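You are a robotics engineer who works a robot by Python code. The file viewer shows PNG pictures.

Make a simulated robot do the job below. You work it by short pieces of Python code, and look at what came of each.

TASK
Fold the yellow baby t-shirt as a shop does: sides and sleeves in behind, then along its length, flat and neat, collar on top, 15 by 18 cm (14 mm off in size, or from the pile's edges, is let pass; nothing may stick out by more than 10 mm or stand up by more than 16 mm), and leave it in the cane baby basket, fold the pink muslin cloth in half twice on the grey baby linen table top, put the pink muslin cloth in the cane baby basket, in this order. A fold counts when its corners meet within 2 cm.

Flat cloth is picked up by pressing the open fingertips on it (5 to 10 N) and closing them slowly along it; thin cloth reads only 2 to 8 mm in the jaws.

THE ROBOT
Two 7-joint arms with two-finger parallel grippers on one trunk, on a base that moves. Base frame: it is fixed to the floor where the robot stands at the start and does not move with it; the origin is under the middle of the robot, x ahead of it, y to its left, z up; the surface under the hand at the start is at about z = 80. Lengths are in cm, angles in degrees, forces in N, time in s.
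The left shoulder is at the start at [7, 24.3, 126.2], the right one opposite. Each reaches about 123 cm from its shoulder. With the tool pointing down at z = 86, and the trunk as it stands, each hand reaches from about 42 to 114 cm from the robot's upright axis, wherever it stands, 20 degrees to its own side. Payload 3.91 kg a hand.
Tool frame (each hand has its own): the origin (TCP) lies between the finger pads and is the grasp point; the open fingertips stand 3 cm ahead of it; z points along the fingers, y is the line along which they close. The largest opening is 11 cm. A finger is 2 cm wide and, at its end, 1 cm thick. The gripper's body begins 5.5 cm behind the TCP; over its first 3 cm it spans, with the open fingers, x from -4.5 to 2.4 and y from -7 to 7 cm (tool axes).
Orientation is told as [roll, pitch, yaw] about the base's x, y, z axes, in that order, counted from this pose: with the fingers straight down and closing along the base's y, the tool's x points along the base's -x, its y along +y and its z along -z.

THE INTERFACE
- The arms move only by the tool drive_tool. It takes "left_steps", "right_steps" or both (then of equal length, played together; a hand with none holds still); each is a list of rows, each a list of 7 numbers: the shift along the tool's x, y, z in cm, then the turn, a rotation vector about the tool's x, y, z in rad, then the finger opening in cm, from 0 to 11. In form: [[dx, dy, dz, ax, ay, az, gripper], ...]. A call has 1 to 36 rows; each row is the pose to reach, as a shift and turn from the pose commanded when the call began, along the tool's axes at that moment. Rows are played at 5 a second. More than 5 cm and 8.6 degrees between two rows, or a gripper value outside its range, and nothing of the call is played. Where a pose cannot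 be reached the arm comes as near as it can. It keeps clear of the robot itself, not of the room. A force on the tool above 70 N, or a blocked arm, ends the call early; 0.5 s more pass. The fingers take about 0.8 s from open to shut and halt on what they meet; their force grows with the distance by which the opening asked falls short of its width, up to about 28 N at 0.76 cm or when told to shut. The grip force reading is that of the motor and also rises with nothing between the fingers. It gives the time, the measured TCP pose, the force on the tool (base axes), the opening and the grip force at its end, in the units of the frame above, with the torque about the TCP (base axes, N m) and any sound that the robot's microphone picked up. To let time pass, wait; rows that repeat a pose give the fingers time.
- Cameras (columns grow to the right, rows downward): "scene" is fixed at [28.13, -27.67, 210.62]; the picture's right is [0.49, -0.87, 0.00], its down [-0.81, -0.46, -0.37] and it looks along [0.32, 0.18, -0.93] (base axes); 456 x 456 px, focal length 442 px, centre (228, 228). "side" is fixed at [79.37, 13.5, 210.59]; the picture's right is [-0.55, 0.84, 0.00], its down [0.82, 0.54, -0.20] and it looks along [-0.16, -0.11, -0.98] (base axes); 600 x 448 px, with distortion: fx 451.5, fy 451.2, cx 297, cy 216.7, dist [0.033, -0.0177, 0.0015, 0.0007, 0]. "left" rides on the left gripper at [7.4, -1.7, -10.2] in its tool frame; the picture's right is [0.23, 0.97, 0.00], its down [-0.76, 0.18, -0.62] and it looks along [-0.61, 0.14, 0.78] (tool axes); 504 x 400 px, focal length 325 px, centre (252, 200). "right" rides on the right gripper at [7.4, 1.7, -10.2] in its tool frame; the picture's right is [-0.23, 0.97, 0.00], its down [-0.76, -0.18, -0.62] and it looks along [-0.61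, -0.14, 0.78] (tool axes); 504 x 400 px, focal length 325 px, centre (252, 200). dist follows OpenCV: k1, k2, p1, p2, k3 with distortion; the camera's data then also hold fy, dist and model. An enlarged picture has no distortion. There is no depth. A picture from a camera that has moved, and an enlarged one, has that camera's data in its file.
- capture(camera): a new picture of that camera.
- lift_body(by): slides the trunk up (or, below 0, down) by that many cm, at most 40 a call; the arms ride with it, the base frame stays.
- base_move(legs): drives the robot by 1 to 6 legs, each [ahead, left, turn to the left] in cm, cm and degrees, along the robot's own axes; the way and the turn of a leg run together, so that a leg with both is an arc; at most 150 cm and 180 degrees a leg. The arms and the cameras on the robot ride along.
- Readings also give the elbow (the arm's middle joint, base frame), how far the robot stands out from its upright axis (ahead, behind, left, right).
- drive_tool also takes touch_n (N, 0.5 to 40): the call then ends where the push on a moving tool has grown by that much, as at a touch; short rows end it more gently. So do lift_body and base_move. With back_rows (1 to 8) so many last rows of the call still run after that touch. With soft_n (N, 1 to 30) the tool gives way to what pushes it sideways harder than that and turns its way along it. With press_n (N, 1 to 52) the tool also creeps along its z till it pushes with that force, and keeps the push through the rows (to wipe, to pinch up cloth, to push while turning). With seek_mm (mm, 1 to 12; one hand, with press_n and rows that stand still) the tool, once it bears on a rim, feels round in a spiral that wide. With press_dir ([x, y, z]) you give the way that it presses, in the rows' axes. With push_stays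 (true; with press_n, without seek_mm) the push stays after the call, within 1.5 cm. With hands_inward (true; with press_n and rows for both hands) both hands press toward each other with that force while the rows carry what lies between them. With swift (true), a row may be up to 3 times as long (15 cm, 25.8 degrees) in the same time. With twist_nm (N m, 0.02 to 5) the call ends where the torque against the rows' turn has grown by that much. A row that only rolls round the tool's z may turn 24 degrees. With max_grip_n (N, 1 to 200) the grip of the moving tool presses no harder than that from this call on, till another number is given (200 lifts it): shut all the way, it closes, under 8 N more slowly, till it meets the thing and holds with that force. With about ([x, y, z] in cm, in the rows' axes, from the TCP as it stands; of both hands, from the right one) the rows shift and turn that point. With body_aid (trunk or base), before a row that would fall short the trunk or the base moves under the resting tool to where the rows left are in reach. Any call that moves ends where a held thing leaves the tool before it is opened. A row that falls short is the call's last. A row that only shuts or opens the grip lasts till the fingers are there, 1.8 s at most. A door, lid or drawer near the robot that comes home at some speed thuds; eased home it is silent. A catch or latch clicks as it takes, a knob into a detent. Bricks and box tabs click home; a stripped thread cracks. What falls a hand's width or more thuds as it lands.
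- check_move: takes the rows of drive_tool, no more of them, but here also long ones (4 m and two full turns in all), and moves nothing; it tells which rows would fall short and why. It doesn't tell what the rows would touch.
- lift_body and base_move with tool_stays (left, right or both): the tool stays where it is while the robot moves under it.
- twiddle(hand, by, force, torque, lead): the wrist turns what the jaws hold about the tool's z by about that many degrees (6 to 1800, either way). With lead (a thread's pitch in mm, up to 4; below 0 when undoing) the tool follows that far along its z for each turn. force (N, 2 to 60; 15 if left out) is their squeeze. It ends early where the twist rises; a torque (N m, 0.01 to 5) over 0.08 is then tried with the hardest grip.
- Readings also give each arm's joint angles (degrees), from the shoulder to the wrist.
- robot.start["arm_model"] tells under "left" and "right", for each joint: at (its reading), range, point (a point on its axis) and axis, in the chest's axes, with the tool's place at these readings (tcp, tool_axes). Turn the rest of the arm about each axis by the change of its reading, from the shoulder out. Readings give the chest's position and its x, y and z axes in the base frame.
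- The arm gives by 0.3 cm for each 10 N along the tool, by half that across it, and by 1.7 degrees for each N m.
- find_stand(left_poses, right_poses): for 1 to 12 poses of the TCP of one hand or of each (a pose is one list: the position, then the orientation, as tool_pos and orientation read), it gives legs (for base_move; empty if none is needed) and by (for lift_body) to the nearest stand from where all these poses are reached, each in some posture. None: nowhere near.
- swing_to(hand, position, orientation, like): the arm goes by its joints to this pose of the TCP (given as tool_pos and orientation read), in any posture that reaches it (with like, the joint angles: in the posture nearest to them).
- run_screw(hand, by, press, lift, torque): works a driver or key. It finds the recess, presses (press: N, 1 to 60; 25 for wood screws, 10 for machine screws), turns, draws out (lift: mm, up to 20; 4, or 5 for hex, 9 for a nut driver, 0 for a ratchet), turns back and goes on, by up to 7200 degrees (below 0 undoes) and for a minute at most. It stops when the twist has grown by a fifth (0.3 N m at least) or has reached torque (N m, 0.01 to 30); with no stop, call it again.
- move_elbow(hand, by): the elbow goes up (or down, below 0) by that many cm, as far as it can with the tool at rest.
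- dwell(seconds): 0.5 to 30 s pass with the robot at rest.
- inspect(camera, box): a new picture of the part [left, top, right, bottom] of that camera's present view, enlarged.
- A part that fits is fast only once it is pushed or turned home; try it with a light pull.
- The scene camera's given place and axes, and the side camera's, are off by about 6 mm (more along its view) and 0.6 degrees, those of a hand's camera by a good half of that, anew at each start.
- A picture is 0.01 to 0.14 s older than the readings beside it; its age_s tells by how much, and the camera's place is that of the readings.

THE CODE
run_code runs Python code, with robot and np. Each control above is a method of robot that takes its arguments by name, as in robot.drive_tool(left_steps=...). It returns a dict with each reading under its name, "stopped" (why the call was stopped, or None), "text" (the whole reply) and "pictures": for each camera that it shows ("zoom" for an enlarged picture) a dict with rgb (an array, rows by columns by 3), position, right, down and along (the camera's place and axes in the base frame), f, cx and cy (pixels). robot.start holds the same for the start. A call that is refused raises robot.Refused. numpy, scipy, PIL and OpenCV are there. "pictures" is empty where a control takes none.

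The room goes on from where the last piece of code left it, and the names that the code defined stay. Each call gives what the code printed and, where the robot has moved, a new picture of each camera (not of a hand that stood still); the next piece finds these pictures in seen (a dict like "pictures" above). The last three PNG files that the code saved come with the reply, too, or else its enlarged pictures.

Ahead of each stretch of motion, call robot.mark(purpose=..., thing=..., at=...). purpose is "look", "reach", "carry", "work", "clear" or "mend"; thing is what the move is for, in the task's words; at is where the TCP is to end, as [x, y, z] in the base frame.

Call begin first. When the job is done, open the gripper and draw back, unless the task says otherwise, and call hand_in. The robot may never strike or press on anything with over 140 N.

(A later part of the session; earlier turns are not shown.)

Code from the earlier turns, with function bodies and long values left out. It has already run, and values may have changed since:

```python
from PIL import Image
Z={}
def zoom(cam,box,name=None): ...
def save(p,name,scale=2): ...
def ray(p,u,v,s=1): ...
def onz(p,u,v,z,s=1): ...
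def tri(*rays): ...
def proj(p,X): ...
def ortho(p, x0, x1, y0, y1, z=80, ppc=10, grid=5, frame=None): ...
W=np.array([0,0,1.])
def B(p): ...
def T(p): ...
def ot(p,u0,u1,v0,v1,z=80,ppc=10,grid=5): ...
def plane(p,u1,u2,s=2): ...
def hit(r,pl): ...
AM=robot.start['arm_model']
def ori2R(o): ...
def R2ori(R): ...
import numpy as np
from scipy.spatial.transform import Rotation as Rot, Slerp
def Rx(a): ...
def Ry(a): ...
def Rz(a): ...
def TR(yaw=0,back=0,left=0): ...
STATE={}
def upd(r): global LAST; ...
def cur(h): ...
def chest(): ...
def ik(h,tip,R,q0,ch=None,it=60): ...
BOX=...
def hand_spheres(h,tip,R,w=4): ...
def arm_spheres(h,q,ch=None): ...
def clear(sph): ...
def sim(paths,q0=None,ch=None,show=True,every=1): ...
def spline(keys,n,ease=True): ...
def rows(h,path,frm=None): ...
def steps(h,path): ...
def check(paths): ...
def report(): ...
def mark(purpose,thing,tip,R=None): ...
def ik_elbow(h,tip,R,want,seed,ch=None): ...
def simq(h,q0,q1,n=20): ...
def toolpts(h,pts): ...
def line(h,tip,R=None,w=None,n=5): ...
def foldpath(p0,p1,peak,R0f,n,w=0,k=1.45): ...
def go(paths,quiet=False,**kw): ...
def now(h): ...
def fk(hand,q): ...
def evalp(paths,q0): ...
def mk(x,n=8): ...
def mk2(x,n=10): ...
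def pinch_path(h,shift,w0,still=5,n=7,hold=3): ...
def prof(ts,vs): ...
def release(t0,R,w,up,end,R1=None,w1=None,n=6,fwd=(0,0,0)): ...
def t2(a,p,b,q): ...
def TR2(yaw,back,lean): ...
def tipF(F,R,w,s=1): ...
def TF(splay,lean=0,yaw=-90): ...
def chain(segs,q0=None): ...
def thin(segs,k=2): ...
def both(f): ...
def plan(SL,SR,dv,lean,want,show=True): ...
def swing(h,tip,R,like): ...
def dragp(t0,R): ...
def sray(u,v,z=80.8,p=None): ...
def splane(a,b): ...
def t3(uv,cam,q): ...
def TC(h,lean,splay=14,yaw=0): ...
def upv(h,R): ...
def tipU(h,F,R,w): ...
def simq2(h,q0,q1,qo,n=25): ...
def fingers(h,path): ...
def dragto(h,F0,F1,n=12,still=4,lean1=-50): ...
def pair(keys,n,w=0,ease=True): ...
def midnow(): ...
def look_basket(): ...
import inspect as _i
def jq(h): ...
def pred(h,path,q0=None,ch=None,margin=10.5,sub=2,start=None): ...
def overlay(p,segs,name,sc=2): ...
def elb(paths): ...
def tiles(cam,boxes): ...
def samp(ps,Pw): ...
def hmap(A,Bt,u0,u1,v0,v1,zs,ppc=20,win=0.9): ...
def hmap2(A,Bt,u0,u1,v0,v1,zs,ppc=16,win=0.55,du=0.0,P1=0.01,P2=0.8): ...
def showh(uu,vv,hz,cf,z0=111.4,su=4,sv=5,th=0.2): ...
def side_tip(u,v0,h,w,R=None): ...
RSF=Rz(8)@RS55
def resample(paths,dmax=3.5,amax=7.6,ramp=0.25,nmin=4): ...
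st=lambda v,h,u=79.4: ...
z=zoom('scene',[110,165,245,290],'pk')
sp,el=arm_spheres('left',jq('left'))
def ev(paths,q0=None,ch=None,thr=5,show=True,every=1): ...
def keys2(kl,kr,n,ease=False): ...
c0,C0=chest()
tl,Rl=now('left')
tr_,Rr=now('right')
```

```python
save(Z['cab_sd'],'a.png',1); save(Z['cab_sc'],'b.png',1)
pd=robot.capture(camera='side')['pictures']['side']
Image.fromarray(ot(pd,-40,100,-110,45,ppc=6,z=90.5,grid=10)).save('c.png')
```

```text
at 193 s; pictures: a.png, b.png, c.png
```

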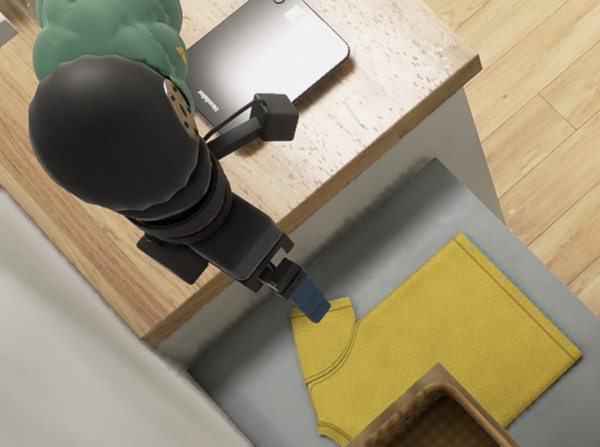

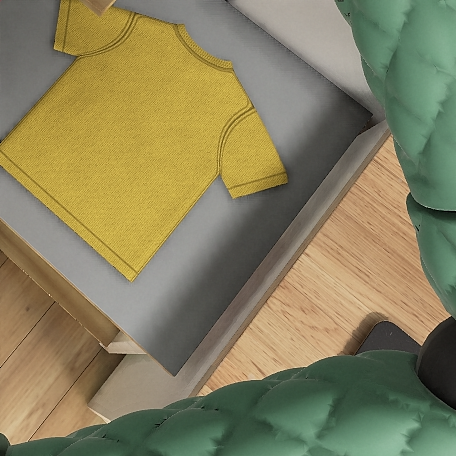

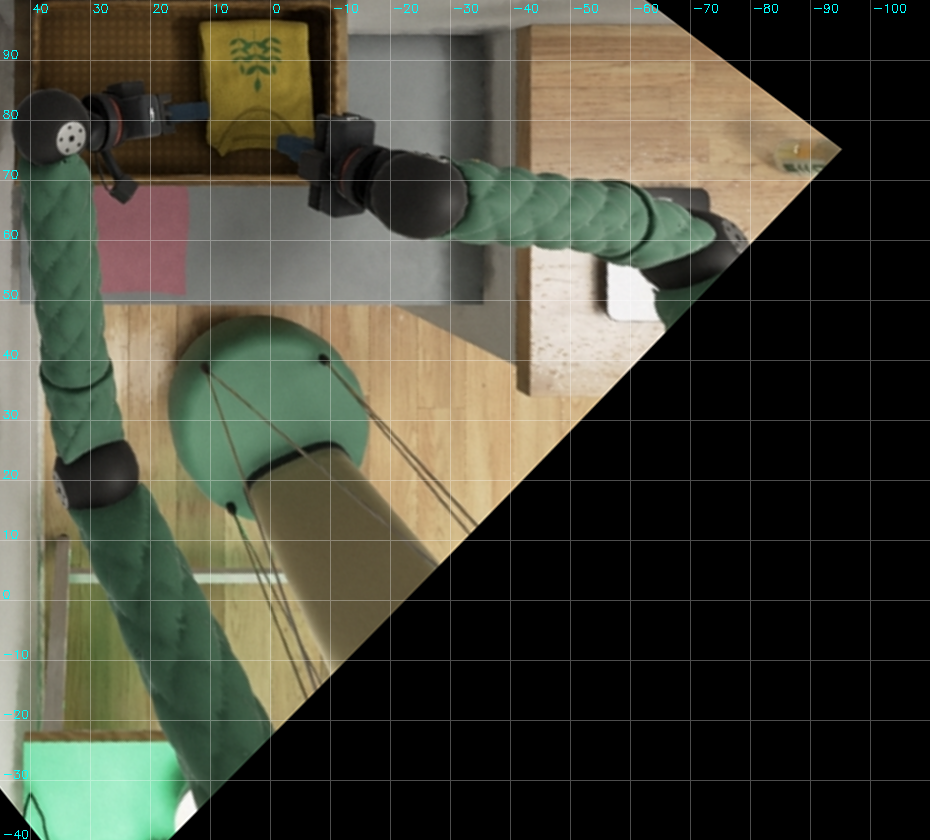

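```python
BOX['bottles']=([30,-150,90],[97,-80,116])
def stand(dv,dh,du=0,dz=0):
    b=T(np.array([STATE['robot x, y, heading'][0],STATE['robot x, y, heading'][1],0.])); Rr_=Rz(dh)
    f=lambda p: b+np.array([du,dv,dz])+Rr_@(np.array(p,float)-b)
    c0,C0=chest(); return (f(c0),Rr_@C0),f,Rr_
def seq(dv,dh,d=26,du=0,show=True):
    tl,Rl=now('left'); tr_,Rr=now('right')
    RL1=TR2(10,22,20); RR1=TR(60,20,0)
    A=keys2([(0,tl,Rl,4),(0.4,(74,17,122),TR2(10,12,42),3),(1,(60,19,119),RL1,2)],[(0,tr_,Rr,0),(0.4,(70,3,121),TC('right',-18,splay=18),1),(1,(61,2,118),RR1,1.6)],6)
    qe,_,_=ev(A,show=False)
    ch,f,Rr_=stand(dv,dh,du)
    RN=TR2(0,20,0); RFa=TR2(0,28,0)
    A2=keys2([(0,f(A['left'][-1][0]),Rr_@RL1,2),(0.5,(52,13,98),TR2(5,20,8),1.6),(1,(49.6,13.5,81),RN,1.6)],
             [(0,f(A['right'][-1][0]),Rr_@RR1,1.6),(0.45,(62,-2,97),TR2(25,33,0),1.6),(0.75,(69,7,85),RFa,1.6),(1,(75.4,13.5,81),RFa,1.6)],10)
    S_=[('reach',A2)]
    S_.append(('pull',keys2([(0,(49.6,13.5,81),RN,0),(1,(50.1,13.5-d,81.5),TR2(0,20,-8),0)],[(0,(75.4,13.5,81),RFa,0),(1,(75.9,13.5-d,81.5),TR2(0,30,-8),0)],4)))
    S_.append(('fold1',{'left':foldpath((50.1,13.5-d,81.5),(50.1,39.2-d,81),8.5,lambda s:TR2(0,20+15*np.sin(np.pi*s),-8+38*s),10),'right':foldpath((75.9,13.5-d,81.5),(75.9,39.2-d,81),8.5,lambda s:TR2(0,30+22*np.sin(np.pi*s),-8+38*s),10)}))
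    vl=39-d-1.2; vr=39-d-12.3
    S_.append(('regrip',keys2([(0,(50.1,39.2-d,81),TR2(0,20,30),2),(0.4,(56,vl+3,85),TR(-35,0,0)@np.eye(3) if 0 else Ry(-15)@TR(-40,20,15),2),(0.75,(68,vl+1,83),TC('left',-8,splay=24),2),(1,(74.6,vl,81),TC('left',0,splay=24),2)],
            [(0,(75.9,39.2-d,81),TR2(0,30,30),2),(0.4,(75,vr+6,83),TR(35,28,8),2),(1,(74.6,vr,81),TC('right',0,splay=24),2)],12)))
    S_.append(('fold2',{h:foldpath((74.6,v,81),(48.6,v,81),8,lambda s,h=h:TC(h,-40*min(1,s*3),splay=24-10*s),10) for h,v in(('left',vl),('right',vr))}))
    vm=(vl+vr)/2
    S_.append(('carry',keys2([(0,(46,vm+4.9,80),TC('left',-40),0),(0.4,(48,vm+12,105),TC('left',-30,splay=8),0),(0.7,(62,29,130),TC('left',-25,splay=0),0),(0.85,(86,30,126),TC('left',-20,splay=0),0),(1,(78,30,112.5),TC('left',-22,splay=0),0)],
          [(0,(46,vm-4.9,80),TC('right',-40),0),(0.4,(48,vm+2.2,105),TC('right',-30,splay=20),0),(0.7,(62,19.2,130),TC('right',-25,splay=28),0),(0.85,(86,20.2,126),TC('right',-20,splay=28),0),(1,(78,20.2,112.5),TC('right',-22,splay=28),0)],20)))
    for nm,p in S_:
        if show: print(nm,end=' ')
        qe,wv,O=ev(p,qe,ch,thr=4,show=show)
    return qe
for dv,dh in((-12,6),(-18,10)):
    print('=====',dv,dh); seq(dv,dh)
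```

```text
===== -12 6
reach {'r arm cab': (3.7, 6), 'r arm cabstuff': (-1.2, 5), 'arms': (2.7, 6)}
   left elbow v 23.5 27.0 z 104.3 107.8 end [ -7.  23. 104.] q [ 14.  33. -44. 104.  28. -71.  15.] q4max 121.0
   right elbow v -57.4 -33.2 z 102.1 111.5 end [ 48. -33. 106.] q [ 34.   4. -49.  66.   0. -80.  75.] q4max 127.0
pull {'r arm cabstuff': (-0.9, 2)}
   left elbow v 8.8 20.3 z 97.4 102.3 end [-1.  9. 97.] q [ 10.  16. -58. 108.   0. -86.  28.] q4max 109.0
   right elbow v -61.3 -40.6 z 102.5 103.6 end [ 46. -61. 103.] q [ 16.  29. -41.  97.   6. -73.  76.] q4max 97.0
fold1 {'r arm cabstuff': (-0.6, 2), 'r hand shelf': (3.9, 4)}
   left elbow v 9.9 26.2 z 97.7 106.3 end [ -7.  26. 106.] q [ 16.  36. -41.  96.  66. -63.   3.] q4max 118.0
   right elbow v -60.3 -22.0 z 102.8 110.5 end [ 47. -22. 110.] q [ 41.  -7. -51.  44. -11. -95.  64.] q4max 98.0
regrip {'l arm shelf': (1.4, 11), 'l arm rimF': (3.0, 11), 'l hand shelf': (1.6, 9), 'l hand rimF': (3.3, 9), 'r arm shelf': (1.1, 7), 'r arm rimF': (2.6, 7), 'r arm rimR': (2.6, 7), 'r arm cabstuff': (1.9, 6), 'r hand shelf': (0.8, 7), 'r hand rimF': (2.3, 7), 'r hand rimR': (2.3, 7)}
   left elbow v 21.0 29.5 z 106.8 114.6 end [ 26.  21. 115.] q [ 48.  12. -61.  52.  72. -77. -92.] q4max 99.0
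   right elbow v -53.8 -28.3 z 104.1 108.4 end [ 55. -54. 108.] q [ 32.  27. -52.  82.  50. -62. -23.] q4max 85.0
fold2 {'l arm shelf': (1.2, 0), 'l arm rimF': (2.9, 0), 'l hand shelf': (1.3, 0), 'l hand rimF': (2.7, 0), 'r arm shelf': (2.0, 0), 'r arm cab': (1.0, 9), 'r arm cabstuff': (-4.0, 9), 'r hand shelf': (1.7, 0)}
   left elbow v 23.4 30.4 z 109.2 113.3 end [-12.  29. 109.] q [ 13.  43. -51. 105.  42. -38. -81.] q4max 105.0
   right elbow v -56.9 -54.4 z 99.4 108.2 end [ 40. -54.  99.] q [ 15.  20. -67. 104. -19. -82.   5.] q4max 109.0
carry {'l arm wallL': (-6.4, 12), 'l hand rimF': (2.9, 19), 'l hand wallL': (2.3, 19), 'r arm cab': (0.5, 0), 'r arm cabstuff': (-4.5, 0), 'r hand rimF': (1.2, 19), 'arms': (3.2, 0)}
   left elbow v 29.7 41.5 z 110.3 132.7 end [ 21.  34. 124.] q [ 57.  27. -52.  80.  53. -81. -82.] q4max 123.0
   right elbow v -53.3 -31.6 z 98.9 123.3 end [ 60. -36. 115.] q [ 48.  13. -48.  88.  30. -79. -17.] q4max 120.0
===== -18 10
reach {'r arm cabstuff': (-0.6, 5), 'arms': (2.4, 6)}
   left elbow v 17.6 21.3 z 104.7 108.1 end [ -8.  18. 105.] q [ 17.  32. -43.  99.  32. -70.   8.] q4max 120.0
   right elbow v -58.8 -33.4 z 102.7 111.5 end [ 49. -33. 107.] q [ 37.   2. -48.  60.   0. -78.  77.] q4max 127.0
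pull {'r arm cabstuff': (-0.6, 2)}
   left elbow v 4.4 14.8 z 98.1 102.9 end [-3.  4. 98.] q [ 12.  17. -56. 107.   4. -83.  23.] q4max 107.0
   right elbow v -62.2 -41.0 z 102.8 104.7 end [ 48. -62. 103.] q [ 18.  27. -41.  94.   5. -75.  78.] q4max 94.0
fold1 {'r arm cabstuff': (-0.3, 1), 'r hand shelf': (3.9, 4)}
   left elbow v 5.4 19.2 z 98.4 105.8 end [ -7.  19. 106.] q [ 19.  33. -39.  89.  69. -67.  -5.] q4max 115.0
   right elbow v -61.2 -20.6 z 103.1 114.5 end [ 46. -21. 114.] q [ 46. -11. -49.  32. -10. -91.  66.] q4max 95.0
regrip {'l arm shelf': (1.0, 11), 'l arm rimF': (2.8, 11), 'l hand shelf': (1.6, 9), 'l hand rimF': (3.3, 9), 'r arm shelf': (1.1, 7), 'r arm rimF': (2.6, 7), 'r arm rimR': (2.6, 7), 'r arm cabstuff': (2.4, 6), 'r hand shelf': (0.8, 7), 'r hand rimF': (2.3, 7), 'r hand rimR': (2.3, 7)}
   left elbow v 13.5 22.1 z 106.2 116.5 end [ 28.  13. 117.] q [  51.    7.  -59.   40.   71.  -79. -101.] q4max 92.0
   right elbow v -54.4 -28.1 z 105.1 109.8 end [ 57. -54. 109.] q [ 33.  26. -51.  79.  49. -62. -21.] q4max 81.0
fold2 {'l arm shelf': (1.1, 0), 'l arm rimF': (2.8, 0), 'l hand shelf': (1.3, 0), 'l hand rimF': (2.7, 0), 'r arm shelf': (2.0, 0), 'r arm cab': (1.3, 9), 'r arm cabstuff': (-3.7, 9), 'r hand shelf': (1.7, 0)}
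   left elbow v 16.3 22.9 z 108.4 114.4 end [-14.  22. 108.] q [ 15.  41. -48.  99.  52. -40. -94.] q4max 100.0
   right elbow v -57.0 -54.0 z 99.7 108.3 end [ 43. -54. 100.] q [ 19.  17. -67. 100. -18. -84.   8.] q4max 105.0
carry {'l arm wallL': (0.2, 12), 'l hand rimF': (2.9, 19), 'l hand wallL': (2.3, 19), 'r arm cab': (0.9, 0), 'r arm cabstuff': (-4.1, 0), 'r hand rimF': (1.2, 19), 'arms': (3.2, 0)}
   left elbow v 22.4 34.9 z 109.5 134.8 end [ 20.  27. 125.] q [ 59.  23. -51.  71.  54. -80. -90.] q4max 117.0
   right elbow v -52.9 -31.4 z 99.3 123.4 end [ 59. -36. 115.] q [ 48.  10. -44.  83.  26. -79. -18.] q4max 115.0
at 193 s; pictures: none, as the robot has not moved
```

```python
import time
BOX['cabstuff']=([45,-75,90],[71,-52,94.5])
def step_ik(h,q,tip,R,ch,margin=10.5,it=6):
    c,C_=ch; rng=np.array(AM[h]['range'],float); pt=C_.T@(np.array(tip)-3*R[:,2]-c); Rt_=C_.T@R; qp=q.copy(); q=q.copy()
    for k in range(it):
        pts,axs,tcp,Rc=fk(h,q); J=np.vstack([10*np.cross(axs,tcp-pts).T,300*axs.T])*np.pi/180
        e=np.r_[10*(pt-tcp),300*Rot.from_matrix(Rt_@Rc.T).as_rotvec()]
        lo=rng[:,0]+margin-q; hi=rng[:,1]-margin-q; act=(lo>0)|(hi<0); tg=np.where(lo>0,lo,np.where(hi<0,hi,0))
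        H=J.T@J+np.diag(0.02**2+0.04*act); g=J.T@e+0.02**2*(qp-q)+0.04*act*tg
        dq=np.linalg.solve(H,g); dq*=min(1,15/np.abs(dq).max()); q=np.clip(q+dq,rng[:,0],rng[:,1])
        if np.abs(dq).max()<0.03: break
    pts,axs,tcp,Rc=fk(h,q); return q,C_@pts[3]+c,np.linalg.norm(pt-tcp)+30*Rot.from_matrix(Rt_@Rc.T).magnitude()
def pred(h,path,q0=None,ch=None):
    ch=ch or chest(); q=jq(h) if q0 is None else np.array(q0,float); out=[]
    for tip,R,w in path:
        q,e,er=step_ik(h,q,tip,R,ch,it=12); out.append((q,e,er))
    return out
def swivel(h,q,dz,ch):
    c,C_=ch; q=q.copy(); z0=(C_@fk(h,q)[0][3]+c)[2]; rng=np.array(AM[h]['range'],float); pts,_,t0_,R0_=fk(h,q)
    for k in range(200):
        pts,axs,tcp,Rc=fk(h,q); z=(C_@pts[3]+c)[2]
        if abs(z-z0)>=abs(dz): break
        J=np.vstack([np.cross(axs,tcp-pts).T,30*axs.T]); nv=np.linalg.svd(J)[2][-1]
        dzn=sum((C_@np.cross(axs[i],pts[3]-pts[i]))[2]*nv[i] for i in range(3))
        if abs(dzn)<2: break
        q2=q+nv*np.sign(dzn*dz)*1.0; q2+=np.degrees(np.linalg.pinv(J)@np.r_[t0_-tcp,30*Rot.from_matrix(R0_@Rc.T).as_rotvec()])
        if (q2<rng[:,0]+2).any() or (q2>rng[:,1]-2).any(): break
        q=q2
    return q
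def build(dv,dh,d,du=0):
    tl,Rl=now('left'); tr_,Rr=now('right')
    RL1=TR2(10,22,20); RR1=TR(60,20,0)
    A=keys2([(0,tl,Rl,4),(0.4,(74,17,122),TR2(10,12,42),3),(1,(60,19,119),RL1,2)],[(0,tr_,Rr,0),(0.4,(70,3,121),TC('right',-18,splay=18),1),(1,(61,2,118),RR1,1.6)],6)
    ch,f,Rr_=stand(dv,dh,du); RN=TR2(0,20,0); RFa=TR2(0,28,0)
    S_=[('out',A),('reach',keys2([(0,f(A['left'][-1][0]),Rr_@RL1,2),(0.5,(52,15,98),TR2(5,20,8),1.6),(1,(49.6,13.5,81),RN,1.6)],
             [(0,f(A['right'][-1][0]),Rr_@RR1,1.6),(0.45,(62,-4,97),TR2(25,33,0),1.6),(0.75,(69,5,85),RFa,1.6),(1,(75.4,13.5,81),RFa,1.6)],8))]
    S_.append(('pull',keys2([(0,(49.6,13.5,81),RN,0),(1,(50.1,13.5-d,81.5),TR2(0,20,-8),0)],[(0,(75.4,13.5,81),RFa,0),(1,(75.9,13.5-d,81.5),TR2(0,30,-8),0)],3)))
    S_.append(('fold1',{'left':foldpath((50.1,13.5-d,81.5),(50.1,39.2-d,81),8.5,lambda s:TR2(0,20+15*np.sin(np.pi*s),-8+38*s),6),'right':foldpath((75.9,13.5-d,81.5),(75.9,39.2-d,81),8.5,lambda s:TR2(0,30+22*np.sin(np.pi*s),-8+38*s),6)}))
    vl=39-d-1.2; vr=39-d-12.3
    S_.append(('regrip',keys2([(0,(50.1,39.2-d,81),TR2(0,20,30),2),(0.4,(56,vl+3,84),Ry(-15)@TR(-40,20,15),2),(0.75,(68,vl+1,82),TC('left',-8,splay=24),2),(1,(74.6,vl,80.7),TC('left',0,splay=24),2)],
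            [(0,(75.9,39.2-d,81),TR2(0,30,30),2),(0.4,(75,vr+6,82.5),TR(35,32,8),2),(1,(74.6,vr,80.7),TC('right',0,splay=24),2)],8)))
    S_.append(('fold2',{h:foldpath((74.6,v,80.7),(48.6,v,81),8,lambda s,h=h:TC(h,-35*min(1,s*3.5),splay=24-10*s),7) for h,v in(('left',vl),('right',vr))}))
    vm=(vl+vr)/2
    S_.append(('carry',keys2([(0,(46,vm+4.9,80),TC('left',-40),0),(0.4,(50,vm+8,105),TC('left',-30,splay=8),0),(0.7,(66,23,130),TC('left',-25,splay=3),0),(0.85,(86,29,126),TC('left',-20,splay=0),0),(1,(78,29,112.5),TC('left',-20,splay=0),0)],
          [(0,(46,vm-4.9,80),TC('right',-40),0),(0.4,(50,vm-1.8,105),TC('right',-30,splay=20),0),(0.7,(66,13.2,130),TC('right',-25,splay=25),0),(0.85,(86,19.2,126),TC('right',-20,splay=28),0),(1,(78,19.2,112.5),TC('right',-20,splay=28),0)],14)))
    return S_,ch
def armclear(h,path,q,ch):
    o=pred(h,path,q,ch); m=(99,'')
    for qq,e,er in o:
        cl=clear(arm_spheres(h,qq,ch)[0][3:]+[(e,7.4)]); k=min(cl,key=cl.get)
        if cl[k]-2*er<m[0]: m=(round(float(cl[k]-2*er),1),k)
    return o[-1][0],m
t_=time.time(); res=[]
for dv,dh in((0,0),(-8,0),(-14,0),(-14,10),(-20,10)):
    S_,ch=build(dv,dh,26); row=[]
    for h,dzs in(('left',(0,-4,-8)),('right',(0,8,14))):
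        for dz in dzs:
            q,m=armclear(h,S_[0][1][h],jq(h),chest()); q=swivel(h,q,dz,ch) if dz else q; ms=[]
            for nm,p in S_[1:]:
                q,m=armclear(h,p[h],q,ch); ms.append(m)
            print(dv,dh,h,dz,ms)
print(time.time()-t_)
```

```text
0 0 left 0 [(-2.8, 'wallL'), (6.7, 'wallL'), (-3.5, 'wallL'), (-8.1, 'wallL'), (-8.5, 'wallL'), (-14.9, 'wallL')]
0 0 left -4 [(4.3, 'wallL'), (12.3, 'wallL'), (2.1, 'wallL'), (-4.3, 'wallL'), (-5.5, 'wallL'), (-12.1, 'wallL')]
0 0 left -8 [(4.6, 'wallL'), (12.6, 'wallL'), (2.4, 'wallL'), (-4.1, 'wallL'), (-5.3, 'wallL'), (-12.0, 'wallL')]
0 0 right 0 [(1.0, 'cabstuff'), (1.0, 'cabstuff'), (1.3, 'cabstuff'), (3.8, 'cabstuff'), (2.3, 'cabstuff'), (0.9, 'cabstuff')]
0 0 right 8 [(5.2, 'cabstuff'), (5.5, 'cabstuff'), (6.0, 'cabstuff'), (5.4, 'shelf'), (2.3, 'cabstuff'), (1.8, 'cabstuff')]
0 0 right 14 [(4.2, 'shelf'), (4.9, 'shelf'), (6.0, 'shelf'), (4.1, 'shelf'), (4.7, 'cabstuff'), (4.1, 'cabstuff')]
-8 0 left 0 [(3.4, 'wallL'), (11.9, 'wallL'), (3.8, 'wallL'), (0.3, 'wallL'), (-1.1, 'wallL'), (-8.3, 'wallL')]
-8 0 left -4 [(10.1, 'wallL'), (17.9, 'wallL'), (9.6, 'wallL'), (4.2, 'wallL'), (2.3, 'wallL'), (-5.9, 'wallL')]
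-8 0 left -8 [(11.0, 'wallL'), (18.7, 'wallL'), (10.4, 'wallL'), (4.7, 'shelf'), (2.8, 'wallL'), (-5.6, 'wallL')]
-8 0 right 0 [(0.2, 'cabstuff'), (0.2, 'cabstuff'), (0.5, 'cabstuff'), (3.8, 'cabstuff'), (0.3, 'cabstuff'), (-0.2, 'cabstuff')]
-8 0 right 8 [(4.4, 'cabstuff'), (4.5, 'cabstuff'), (5.1, 'cabstuff'), (5.2, 'shelf'), (1.4, 'cabstuff'), (1.0, 'cabstuff')]
-8 0 right 14 [(4.2, 'shelf'), (4.9, 'shelf'), (5.9, 'shelf'), (4.1, 'shelf'), (4.0, 'cabstuff'), (3.6, 'cabstuff')]
-14 0 left 0 [(7.7, 'wallL'), (16.1, 'wallL'), (9.5, 'wallL'), (4.3, 'shelf'), (4.9, 'wallL'), (-3.0, 'wallL')]
-14 0 left -4 [(14.3, 'wallL'), (21.4, 'table'), (14.9, 'wallL'), (4.6, 'shelf'), (8.6, 'wallL'), (-0.8, 'wallL')]
-14 0 left -8 [(15.5, 'wallL'), (21.4, 'table'), (15.2, 'wallL'), (4.6, 'shelf'), (9.3, 'wallL'), (-0.4, 'wallL')]
-14 0 right 0 [(0.6, 'cabstuff'), (0.5, 'cabstuff'), (0.4, 'cabstuff'), (4.6, 'shelf'), (2.8, 'cabstuff'), (2.5, 'cabstuff')]
-14 0 right 8 [(4.5, 'cabstuff'), (4.4, 'cabstuff'), (4.8, 'cabstuff'), (3.8, 'shelf'), (4.7, 'cabstuff'), (4.5, 'cabstuff')]
-14 0 right 14 [(4.3, 'shelf'), (4.9, 'shelf'), (5.8, 'shelf'), (3.3, 'shelf'), (6.3, 'cabstuff'), (6.2, 'cabstuff')]
-14 10 left 0 [(10.0, 'wallL'), (18.7, 'wallL'), (13.1, 'wallL'), (3.8, 'shelf'), (8.2, 'wallL'), (-0.9, 'wallL')]
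-14 10 left -4 [(16.3, 'wallL'), (21.5, 'table'), (15.7, 'wallL'), (4.0, 'shelf'), (9.4, 'shelf'), (1.3, 'wallL')]
-14 10 left -8 [(17.6, 'wallL'), (21.5, 'table'), (16.0, 'wallL'), (4.1, 'shelf'), (9.5, 'shelf'), (1.8, 'wallL')]
-14 10 right 0 [(0.5, 'cabstuff'), (0.8, 'cabstuff'), (1.2, 'cabstuff'), (3.8, 'cabstuff'), (-1.2, 'cabstuff'), (-1.5, 'cabstuff')]
-14 10 right 8 [(4.5, 'shelf'), (5.2, 'shelf'), (6.0, 'shelf'), (4.4, 'shelf'), (2.4, 'cabstuff'), (2.1, 'cabstuff')]
-14 10 right 14 [(3.2, 'shelf'), (4.0, 'shelf'), (5.2, 'shelf'), (3.2, 'shelf'), (5.3, 'cabstuff'), (5.2, 'cabstuff')]
-20 10 left 0 [(15.0, 'wallL'), (21.9, 'table'), (15.8, 'wallL'), (3.3, 'shelf'), (9.1, 'shelf'), (4.6, 'wallL')]
-20 10 left -4 [(20.6, 'wallL'), (21.8, 'table'), (17.1, 'wallL'), (3.5, 'shelf'), (9.2, 'shelf'), (6.6, 'wallL')]
-20 10 left -8 [(21.4, 'wallL'), (21.8, 'table'), (17.4, 'wallL'), (3.5, 'shelf'), (9.2, 'shelf'), (7.2, 'wallL')]
-20 10 right 0 [(1.0, 'cabstuff'), (1.1, 'cabstuff'), (1.1, 'cabstuff'), (5.0, 'shelf'), (1.0, 'cabstuff'), (0.7, 'cabstuff')]
-20 10 right 8 [(4.5, 'shelf'), (5.2, 'shelf'), (5.9, 'shelf'), (4.0, 'shelf'), (3.3, 'cabstuff'), (3.2, 'cabstuff')]
-20 10 right 14 [(3.5, 'shelf'), (4.1, 'shelf'), (5.8, 'shelf'), (3.3, 'shelf'), (5.5, 'cabstuff'), (5.6, 'cabstuff')]
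7.2886011600494385
at 193 s; pictures: none, as the robot has not moved
```

```python
for dv,dh in((-20,0),(-24,-6),(-24,0),(-24,6),(-28,0),(-28,6)):
    S_,ch=build(dv,dh,26)
    for h,dzs in(('left',(0,)),('right',(0,8))):
        for dz in dzs:
            q,m=armclear(h,S_[0][1][h],jq(h),chest()); q=swivel(h,q,dz,ch) if dz else q; ms=[]; q4=[]
            for nm,p in S_[1:]:
                q,m=armclear(h,p[h],q,ch); ms.append(m); q4.append(round(q[3]))
            print(dv,dh,h,dz,ms,q4)
print(STATE['stands out'])
```

```text
-20 0 left 0 [(12.2, 'wallL'), (20.4, 'wallL'), (14.9, 'wallL'), (4.1, 'shelf'), (9.3, 'shelf'), (2.5, 'wallL')] [103, 111, 93, 50, 102, 77]
-20 0 right 0 [(1.4, 'cabstuff'), (0.5, 'cabstuff'), (-28.6, 'shelf'), (-455.2, 'bottles'), (-475.2, 'bottles'), (-458.8, 'bottles')] [44, 87, 5, 2, 2, 2]
-20 0 right 8 [(3.7, 'bottles'), (4.6, 'cabstuff'), (-25.7, 'shelf'), (-455.7, 'bottles'), (-474.8, 'bottles'), (-457.8, 'bottles')] [44, 87, 6, 2, 2, 2]
-24 -6 left 0 [(13.9, 'wallL'), (22.2, 'table'), (15.6, 'wallL'), (4.1, 'shelf'), (9.3, 'shelf'), (5.0, 'wallL')] [103, 114, 92, 52, 102, 77]
-24 -6 right 0 [(-12.5, 'shelf'), (3.8, 'shelf'), (-49.7, 'shelf'), (-469.3, 'bottles'), (-481.6, 'bottles'), (-474.0, 'bottles')] [17, 79, 21, 2, 2, 2]
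-24 -6 right 8 [(-16.3, 'shelf'), (5.0, 'shelf'), (-60.7, 'shelf'), (-479.3, 'bottles'), (-482.2, 'bottles'), (-492.4, 'bottles')] [16, 79, 17, 2, 2, 2]
-24 0 left 0 [(15.4, 'wallL'), (22.1, 'table'), (16.0, 'wallL'), (3.8, 'shelf'), (9.2, 'shelf'), (6.2, 'wallL')] [100, 111, 89, 46, 100, 73]
-24 0 right 0 [(2.1, 'cabstuff'), (5.2, 'shelf'), (-28.7, 'shelf'), (-464.8, 'bottles'), (-483.4, 'bottles'), (-487.5, 'bottles')] [32, 83, 7, 2, 2, 2]
-24 0 right 8 [(1.4, 'bottles'), (4.7, 'shelf'), (-37.8, 'shelf'), (1.9, 'shelf'), (8.8, 'wshelf'), (7.4, 'wshelf')] [32, 83, 17, 64, 89, 66]
-24 6 left 0 [(17.0, 'wallL'), (22.1, 'table'), (16.4, 'wallL'), (3.3, 'shelf'), (9.0, 'shelf'), (7.4, 'wallL')] [98, 108, 86, 37, 97, 68]
-24 6 right 0 [(2.0, 'cabstuff'), (0.8, 'cabstuff'), (-23.0, 'shelf'), (-455.3, 'bottles'), (-473.0, 'bottles'), (-453.6, 'bottles')] [42, 87, 2, 2, 2, 2]
-24 6 right 8 [(4.7, 'shelf'), (4.8, 'cabstuff'), (-20.2, 'shelf'), (-455.3, 'bottles'), (-472.9, 'bottles'), (-449.9, 'bottles')] [42, 87, 2, 2, 2, 2]
-28 0 left 0 [(18.6, 'wallL'), (22.4, 'table'), (17.0, 'wallL'), (3.3, 'shelf'), (9.0, 'shelf'), (10.0, 'wallL')] [98, 111, 86, 39, 96, 68]
-28 0 right 0 [(-25.4, 'shelf'), (-501.1, 'wallB'), (-475.5, 'bottles'), (-471.1, 'bottles'), (-492.0, 'bottles'), (-494.7, 'bottles')] [6, 2, 2, 2, 2, 2]
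-28 0 right 8 [(-5.2, 'shelf'), (3.3, 'shelf'), (-41.2, 'shelf'), (-465.3, 'bottles'), (-484.1, 'bottles'), (-493.9, 'bottles')] [13, 79, 6, 2, 2, 2]
-28 6 left 0 [(20.2, 'wallL'), (22.4, 'table'), (17.4, 'wallL'), (2.5, 'shelf'), (8.7, 'shelf'), (11.2, 'wallL')] [95, 108, 82, 28, 94, 63]
-28 6 right 0 [(2.6, 'cabstuff'), (4.7, 'cabstuff'), (-28.7, 'shelf'), (2.2, 'shelf'), (8.8, 'wshelf'), (7.4, 'wshelf')] [28, 83, 17, 63, 87, 65]
-28 6 right 8 [(3.1, 'bottles'), (4.7, 'shelf'), (-18.1, 'shelf'), (2.2, 'shelf'), (8.7, 'wshelf'), (7.3, 'wshelf')] [28, 83, 21, 63, 87, 65]
[98.0, 27.0, 41.0, 60.0]
at 193 s; pictures: none, as the robot has not moved
```

```python
t0,Ra=now('left')
pl=spline([(0,t0,RSF,4),(0.45,st(14.8,4.2,80.8),RSF,4),(0.75,st(12.6,3.6,81.3),RSF,4),(1,st(12.3,2.4,81.3),RSF,4)],6)+[(st(12.3,h_,81.3),RSF,4) for h_ in(1.8,1.2,0.75)]
qe,wv,O=ev({'left':pl})
if max(x[1][1] for x in O['left'])<31 and min(v[0] for v in wv.values())>1.5:
    mark('work','yellow baby t-shirt',pl[-1][0],RSF)
    r=go({'left':pl},touch_n=4); print([k for k in r if 'leant' in k])
    t,R=cur('left'); print('height',(t+R[:,1]*3)[2]-111.43)
    z=zoom('left',[110,0,430,254],'l1'); save(z,'a.png')
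```

```text
{'l arm rimF': (3.6, 8), 'l arm wallL': (4.5, 0), 'l hand shelf': (4.3, 8), 'l hand wallL': (4.2, 0)}
   left elbow v 25.5 28.3 z 111.7 112.9 end [ 32.  26. 112.] q [ 43.   6. -23.  75.  77. -98.  22.] q4max 76.0
t 197.6 stopped stopped in row 9 (left hand): the force on the tool changed by as much as was asked; the commanded pose now lies on the row's line, as far along as the tool got
  left tip [ 81.51  10.67 114.94] z [ 0.11 -0.81 -0.57] y [-0.07  0.57 -0.82] F [-0.56 -0.23  2.6 ] w 3.92 gf 0.1 elbow [ 30.74  25.5  111.7 ] q [42.3, 6.6, -23.1, 76.7, 77.1, -98.1, 22.3]
  right tip [ 75.97   5.54 118.38] z [ 0.25  0.37 -0.89] y [-0.96  0.   -0.27] F [-0.1  -0.02  0.1 ] w 0.0 gf 7.8 elbow [ 60.58 -47.81 117.9 ] q [45.8, 31.3, -45.7, 112.7, 46.8, -92.4, -12.8]
  chest [  2.31 -19.3  149.16] {}
[]
height 1.053132199105164
at 198 s; pictures: scene, left, side, a.png
```

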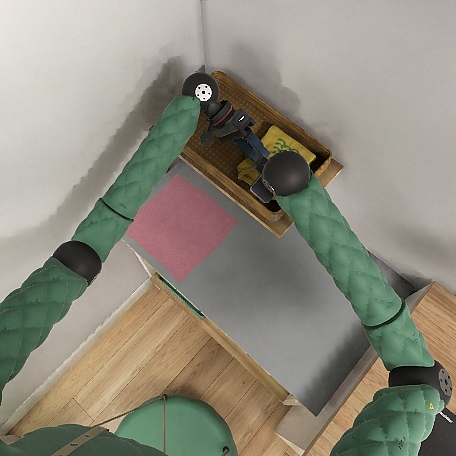

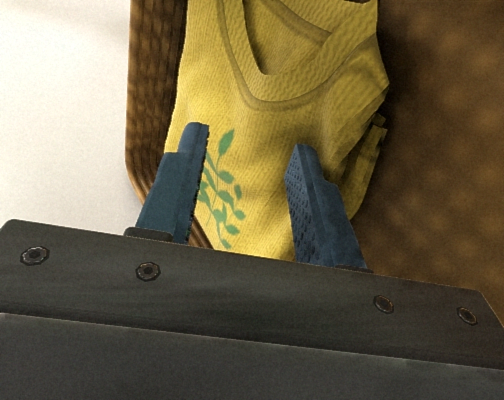

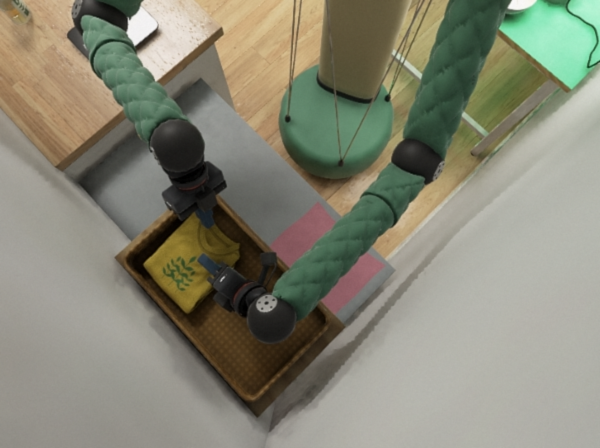

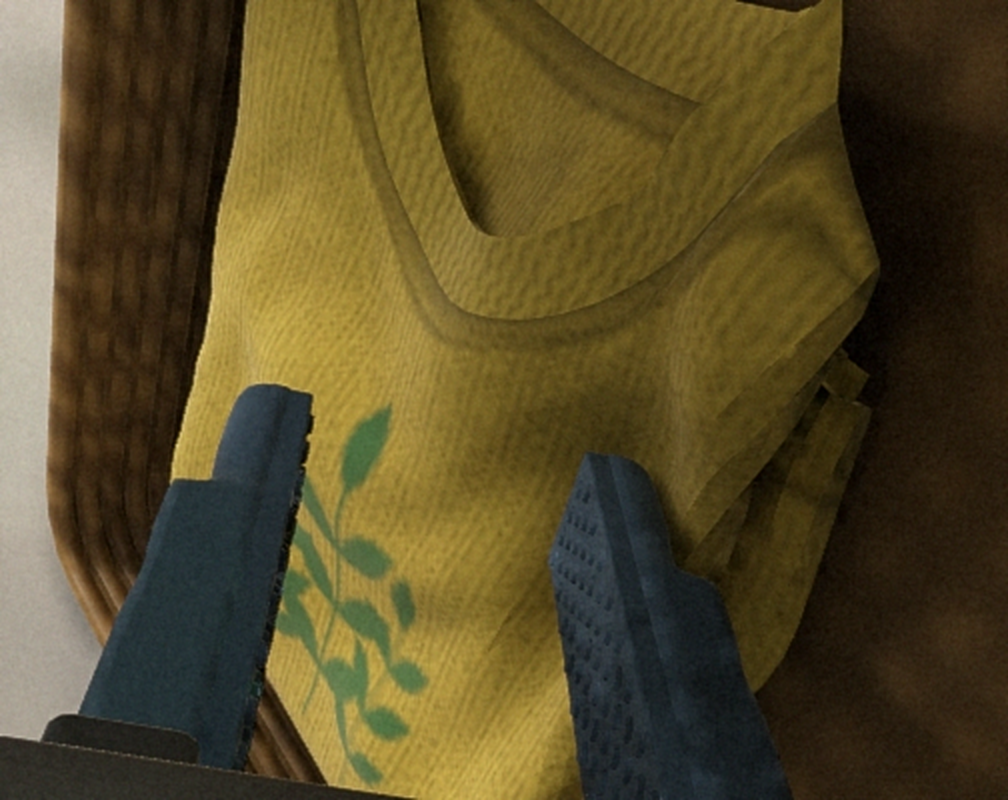

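```python
t0,Ra=now('left'); t1,Rb=now('right')
RL0=TR2(12,14,40); RR0=TC('right',-22,splay=20)
pl=spline([(0,t0,RSF,4),(0.35,(81,12.2,118.5),RSF,3.6),(1,(74,16.5,122.5),RL0,2.6)],40,False)
pr=spline([(0,t1,Rb,0),(0.5,(72,3.5,120.5),TC('right',-19,splay=21),0.5),(1,(66,0,121),RR0,1.0)],40,False)
PP=resample({'left':pl,'right':pr},dmax=3.0,amax=7.5); qe,wv,O=ev(PP)
if max(x[1][1] for x in O['left'])<31.5 and min(v[0] for v in wv.values())>1.5:
    mark('clear','yellow baby t-shirt',pl[-1][0],RL0)
    r=go(PP); print([k for k in r if 'leant' in k])
    for h in('left','right'): Z[h]=robot.capture(camera=h)['pictures'][h]
    z=zoom('side',[135,195,255,325],'d1')
    a=ot(z,71,95,-4,20,ppc=36,z=112.8,grid=2); Image.fromarray(np.clip((a/255.)**0.75*255,0,255).astype(np.uint8)).save('a.png')
    A=ot(Z['left'],72,96,-3,19,ppc=26,z=113.6,grid=2); Bq=ot(Z['right'],72,96,-3,19,ppc=26,z=113.6,grid=2)
    Image.fromarray(np.hstack([A,Bq])).save('b.png'); look_basket()
```

```text
{'l arm rimF': (4.5, 0), 'l arm wallL': (3.0, 7)}
   left elbow v 25.9 32.1 z 110.4 112.7 end [ 25.  32. 110.] q [ 39.  16. -23. 100.  64. -97.  37.] q4max 100.0
   right elbow v -52.1 -47.7 z 117.4 118.0 end [ 60. -52. 117.] q [ 43.  36. -47. 129.  41. -99.  -6.] q4max 129.0
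at 198 s; pictures: none, as the robot has not moved
```

```python
for RL0,e_ in((TR2(20,12,30),(75,14,122)),(TR2(25,16,25),(73,13,122)),(TR2(30,16,25),(73,13,121))):
    pl=spline([(0,t0,RSF,4),(0.35,(81,11.8,118.5),Rz(12)@TR(0,0,52),3.6),(1,e_,RL0,2.6)],40,False)
    pr=spline([(0,t1,Rb,0),(0.5,(72,2,120.5),TC('right',-19,splay=21),0.5),(1,(66,-3,121),RR0,1.0)],40,False)
    PP=resample({'left':pl,'right':pr},dmax=3.0,amax=7.5); qe,wv,O=ev(PP)
```

```text
{'l arm rimF': (4.5, 0), 'l arm wallL': (3.0, 8)}
   left elbow v 25.8 32.1 z 111.9 112.3 end [ 27.  32. 112.] q [ 42.  15. -29. 101.  55. -99.  47.] q4max 101.0
   right elbow v -55.4 -47.9 z 117.8 118.1 end [ 59. -55. 118.] q [ 41.  39. -46. 131.  43. -98.  -6.] q4max 131.0
{'l arm rimF': (4.6, 0), 'l arm wallL': (2.8, 9)}
   left elbow v 25.8 32.3 z 111.2 112.3 end [ 26.  32. 111.] q [  41.   16.  -32.  108.   46. -101.   54.] q4max 108.0
   right elbow v -55.4 -48.0 z 117.8 118.1 end [ 59. -55. 118.] q [ 41.  39. -46. 131.  43. -98.  -6.] q4max 131.0
{'l arm rimF': (4.6, 0), 'l arm wallL': (3.4, 9)}
   left elbow v 25.9 31.7 z 110.5 112.3 end [ 25.  32. 110.] q [  40.   15.  -32.  108.   43. -100.   58.] q4max 108.0
   right elbow v -55.4 -48.0 z 117.8 118.1 end [ 59. -55. 118.] q [ 41.  39. -46. 131.  43. -98.  -6.] q4max 131.0
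at 198 s; pictures: none, as the robot has not moved
```

```python
RL0=Rz(10)@TR(0,0,49)
pl=spline([(0,t0,RSF,4),(0.5,(81.4,11.5,118.5),RSF,3.6),(1,(81,12,122),RL0,3)],5)
pr=spline([(0,t1,Rb,0),(1,(75,2.5,121.5),TC('right',-18,splay=22),1.0)],5)
PP={'left':pl,'right':pr}; qe,wv,O=ev(PP)
if max(x[1][1] for x in O['left'])<30.5 and min(v[0] for v in wv.values())>1.5:
    mark('clear','yellow baby t-shirt',pl[-1][0],RL0)
    r=go(PP); print([k for k in r if 'leant' in k])
    for h in('left','right'): Z[h]=robot.capture(camera=h)['pictures'][h]
    A=ot(Z['left'],72,96,-3,19,ppc=26,z=113.6,grid=2); Bq=ot(Z['right'],72,96,-3,19,ppc=26,z=113.6,grid=2)
    Image.fromarray(np.hstack([A,Bq])).save('b.png')
    save(Z['left'],'a.png'); look_basket()
```

```text
{'l arm rimF': (4.5, 0)}
   left elbow v 25.8 27.8 z 112.1 114.5 end [ 33.  28. 115.] q [  47.    8.  -24.   80.   75. -101.   30.] q4max 80.0
   right elbow v -50.1 -47.9 z 117.9 118.9 end [ 61. -50. 119.] q [ 46.  34. -44. 116.  48. -94. -13.] q4max 116.0
t 199.3 stopped None
  left tip [ 81.01  12.   121.9 ] z [ 0.13 -0.75 -0.65] y [-0.11  0.64 -0.76] F [-0.41  0.01 -0.1 ] w 3.02 gf 0.0 elbow [ 32.19  27.76 114.4 ] q [46.1, 8.1, -23.9, 81.8, 75.3, -101.5, 30.5]
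  right tip [ 75.14   2.55 121.39] z [ 0.29  0.37 -0.88] y [-0.95  0.01 -0.31] F [0.08 0.12 0.1 ] w 0.9 gf 0.0 elbow [ 60.82 -50.31 119.1 ] q [46.1, 34.2, -44.2, 117.3, 47.5, -94.2, -12.1]
  chest [  2.34 -19.28 149.16] {}
[]
at 199 s; pictures: scene, right, left, side, b.png, a.png, c.png
```

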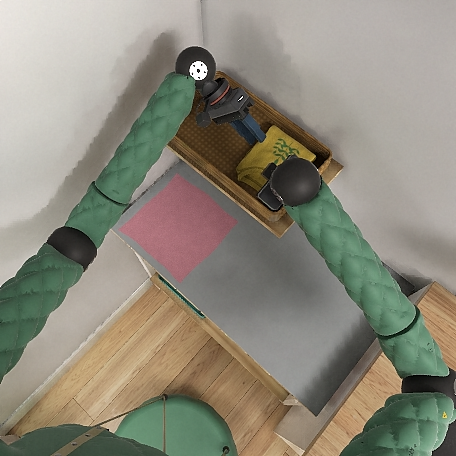

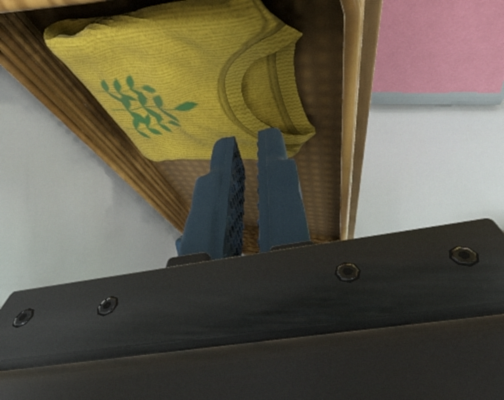

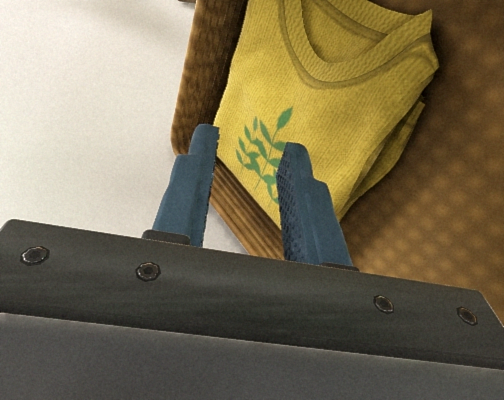

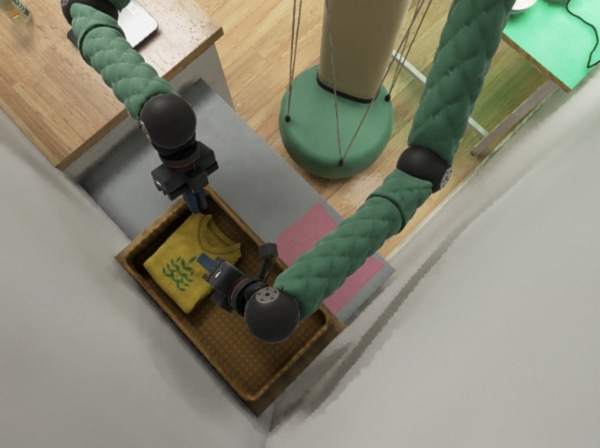

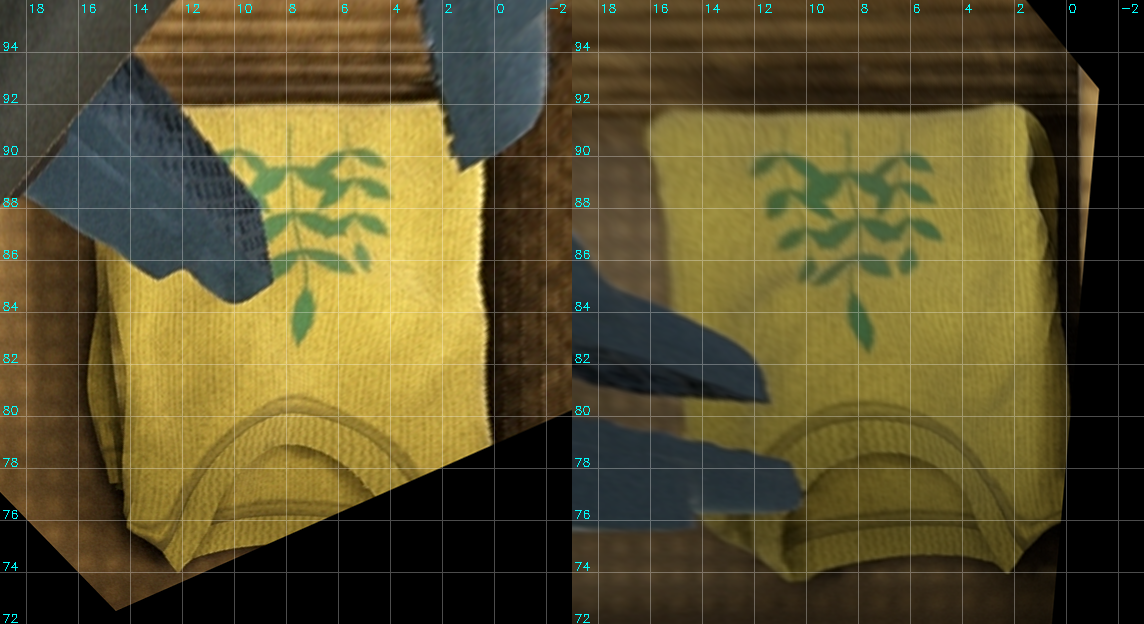

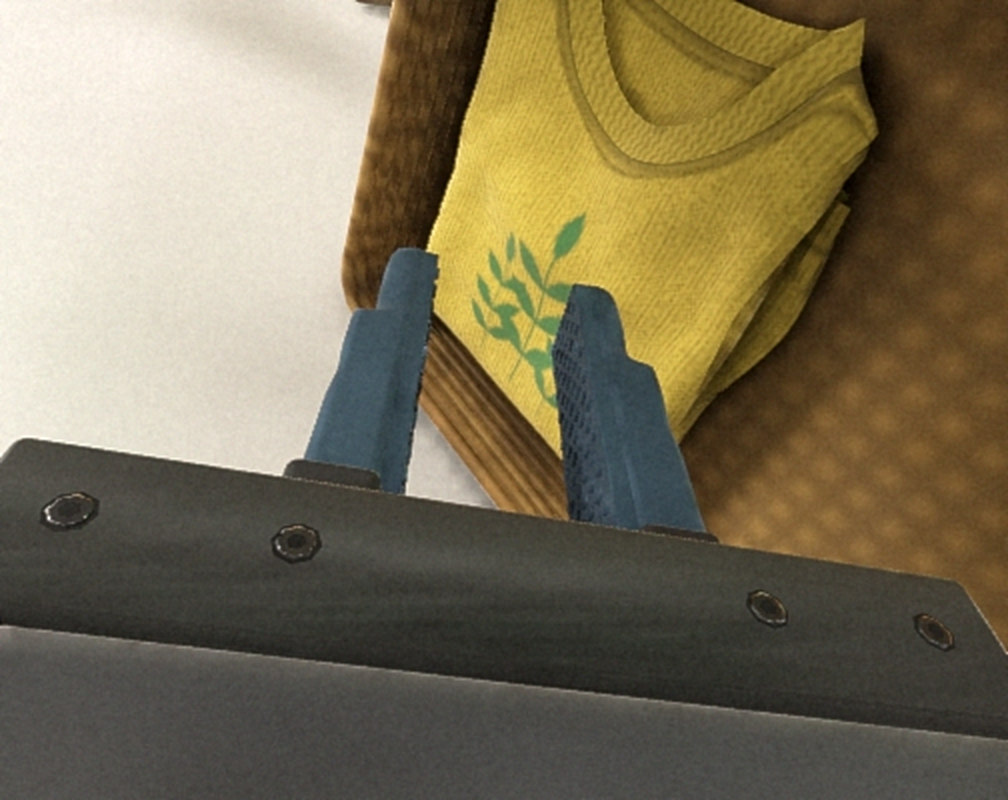

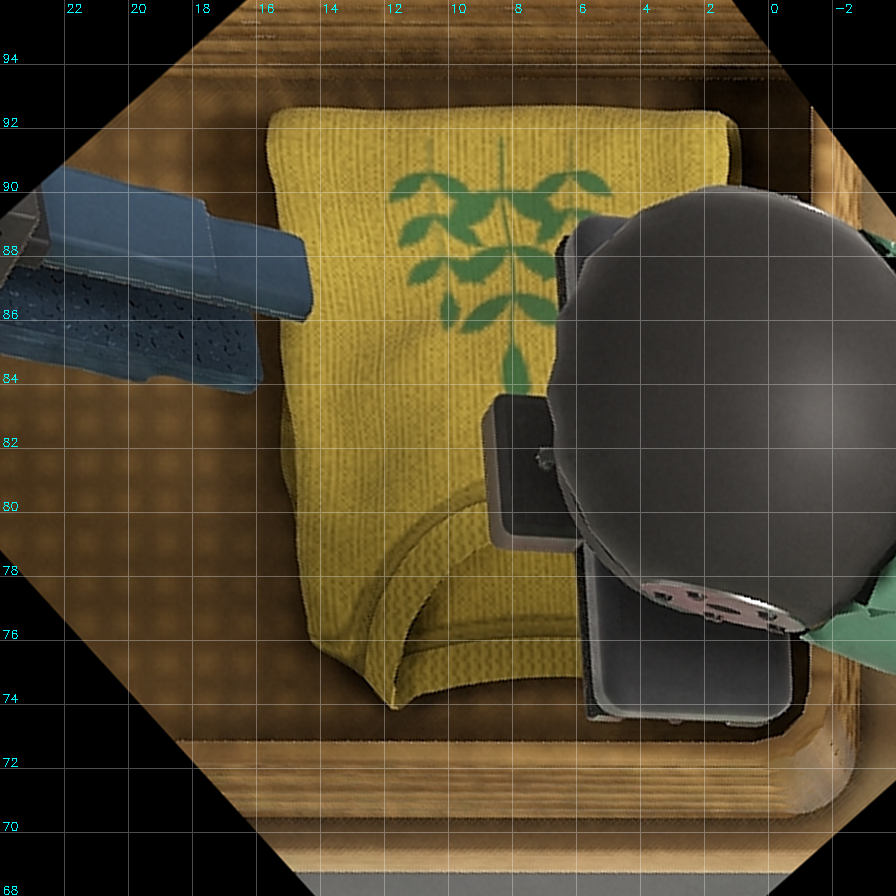

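```python
hd=np.radians(STATE['robot x, y, heading'][2]+12.4+5); dvv=-16
leg=[float(dvv*np.sin(hd)),float(dvv*np.cos(hd)),10.0]; print(leg)
ch,f,Rr_=stand(-16,10); tL=f(now('left')[0]); print(tL,f(now('right')[0]))
mark('reach','pink muslin cloth',tL,Rr_@now('left')[1])
r=upd(robot.base_move(legs=[leg])); CMD={h:cur(h) for h in('left','right')}; report(); print([k for k in r if 'leant' in k], STATE['robot x, y, heading'], T(np.array(STATE['robot x, y, heading'][:2]+[0])))
```

```text
[-7.781366086775848, -13.980355568567443, 10.0]
[ 74.28   9.44 122.  ] [ 70.02  -0.96 121.5 ]
t 201.4 stopped None
  left tip [ 74.31   9.42 121.92] z [ 0.26 -0.71 -0.65] y [-0.22  0.62 -0.76] F [-0.23  0.56  0.1 ] w 3.02 gf 0.0 elbow [ 23.5   16.53 114.4 ] q [46.1, 8.1, -23.9, 81.8, 75.3, -101.4, 30.4]
  right tip [ 70.14  -0.86 121.45] z [ 0.22  0.42 -0.88] y [-0.94 -0.16 -0.31] F [ 0.27  0.16 -0.3 ] w 0.9 gf 0.0 elbow [ 65.19 -55.29 119.1 ] q [46.1, 34.1, -44.3, 117.3, 47.5, -94.2, -12.0]
  chest [  2.23 -35.03 149.16] {}
[] [-6.77, -34.65, 21.7] [  0.83 -35.3    0.  ]
at 201 s; pictures: scene, right, left, side
```

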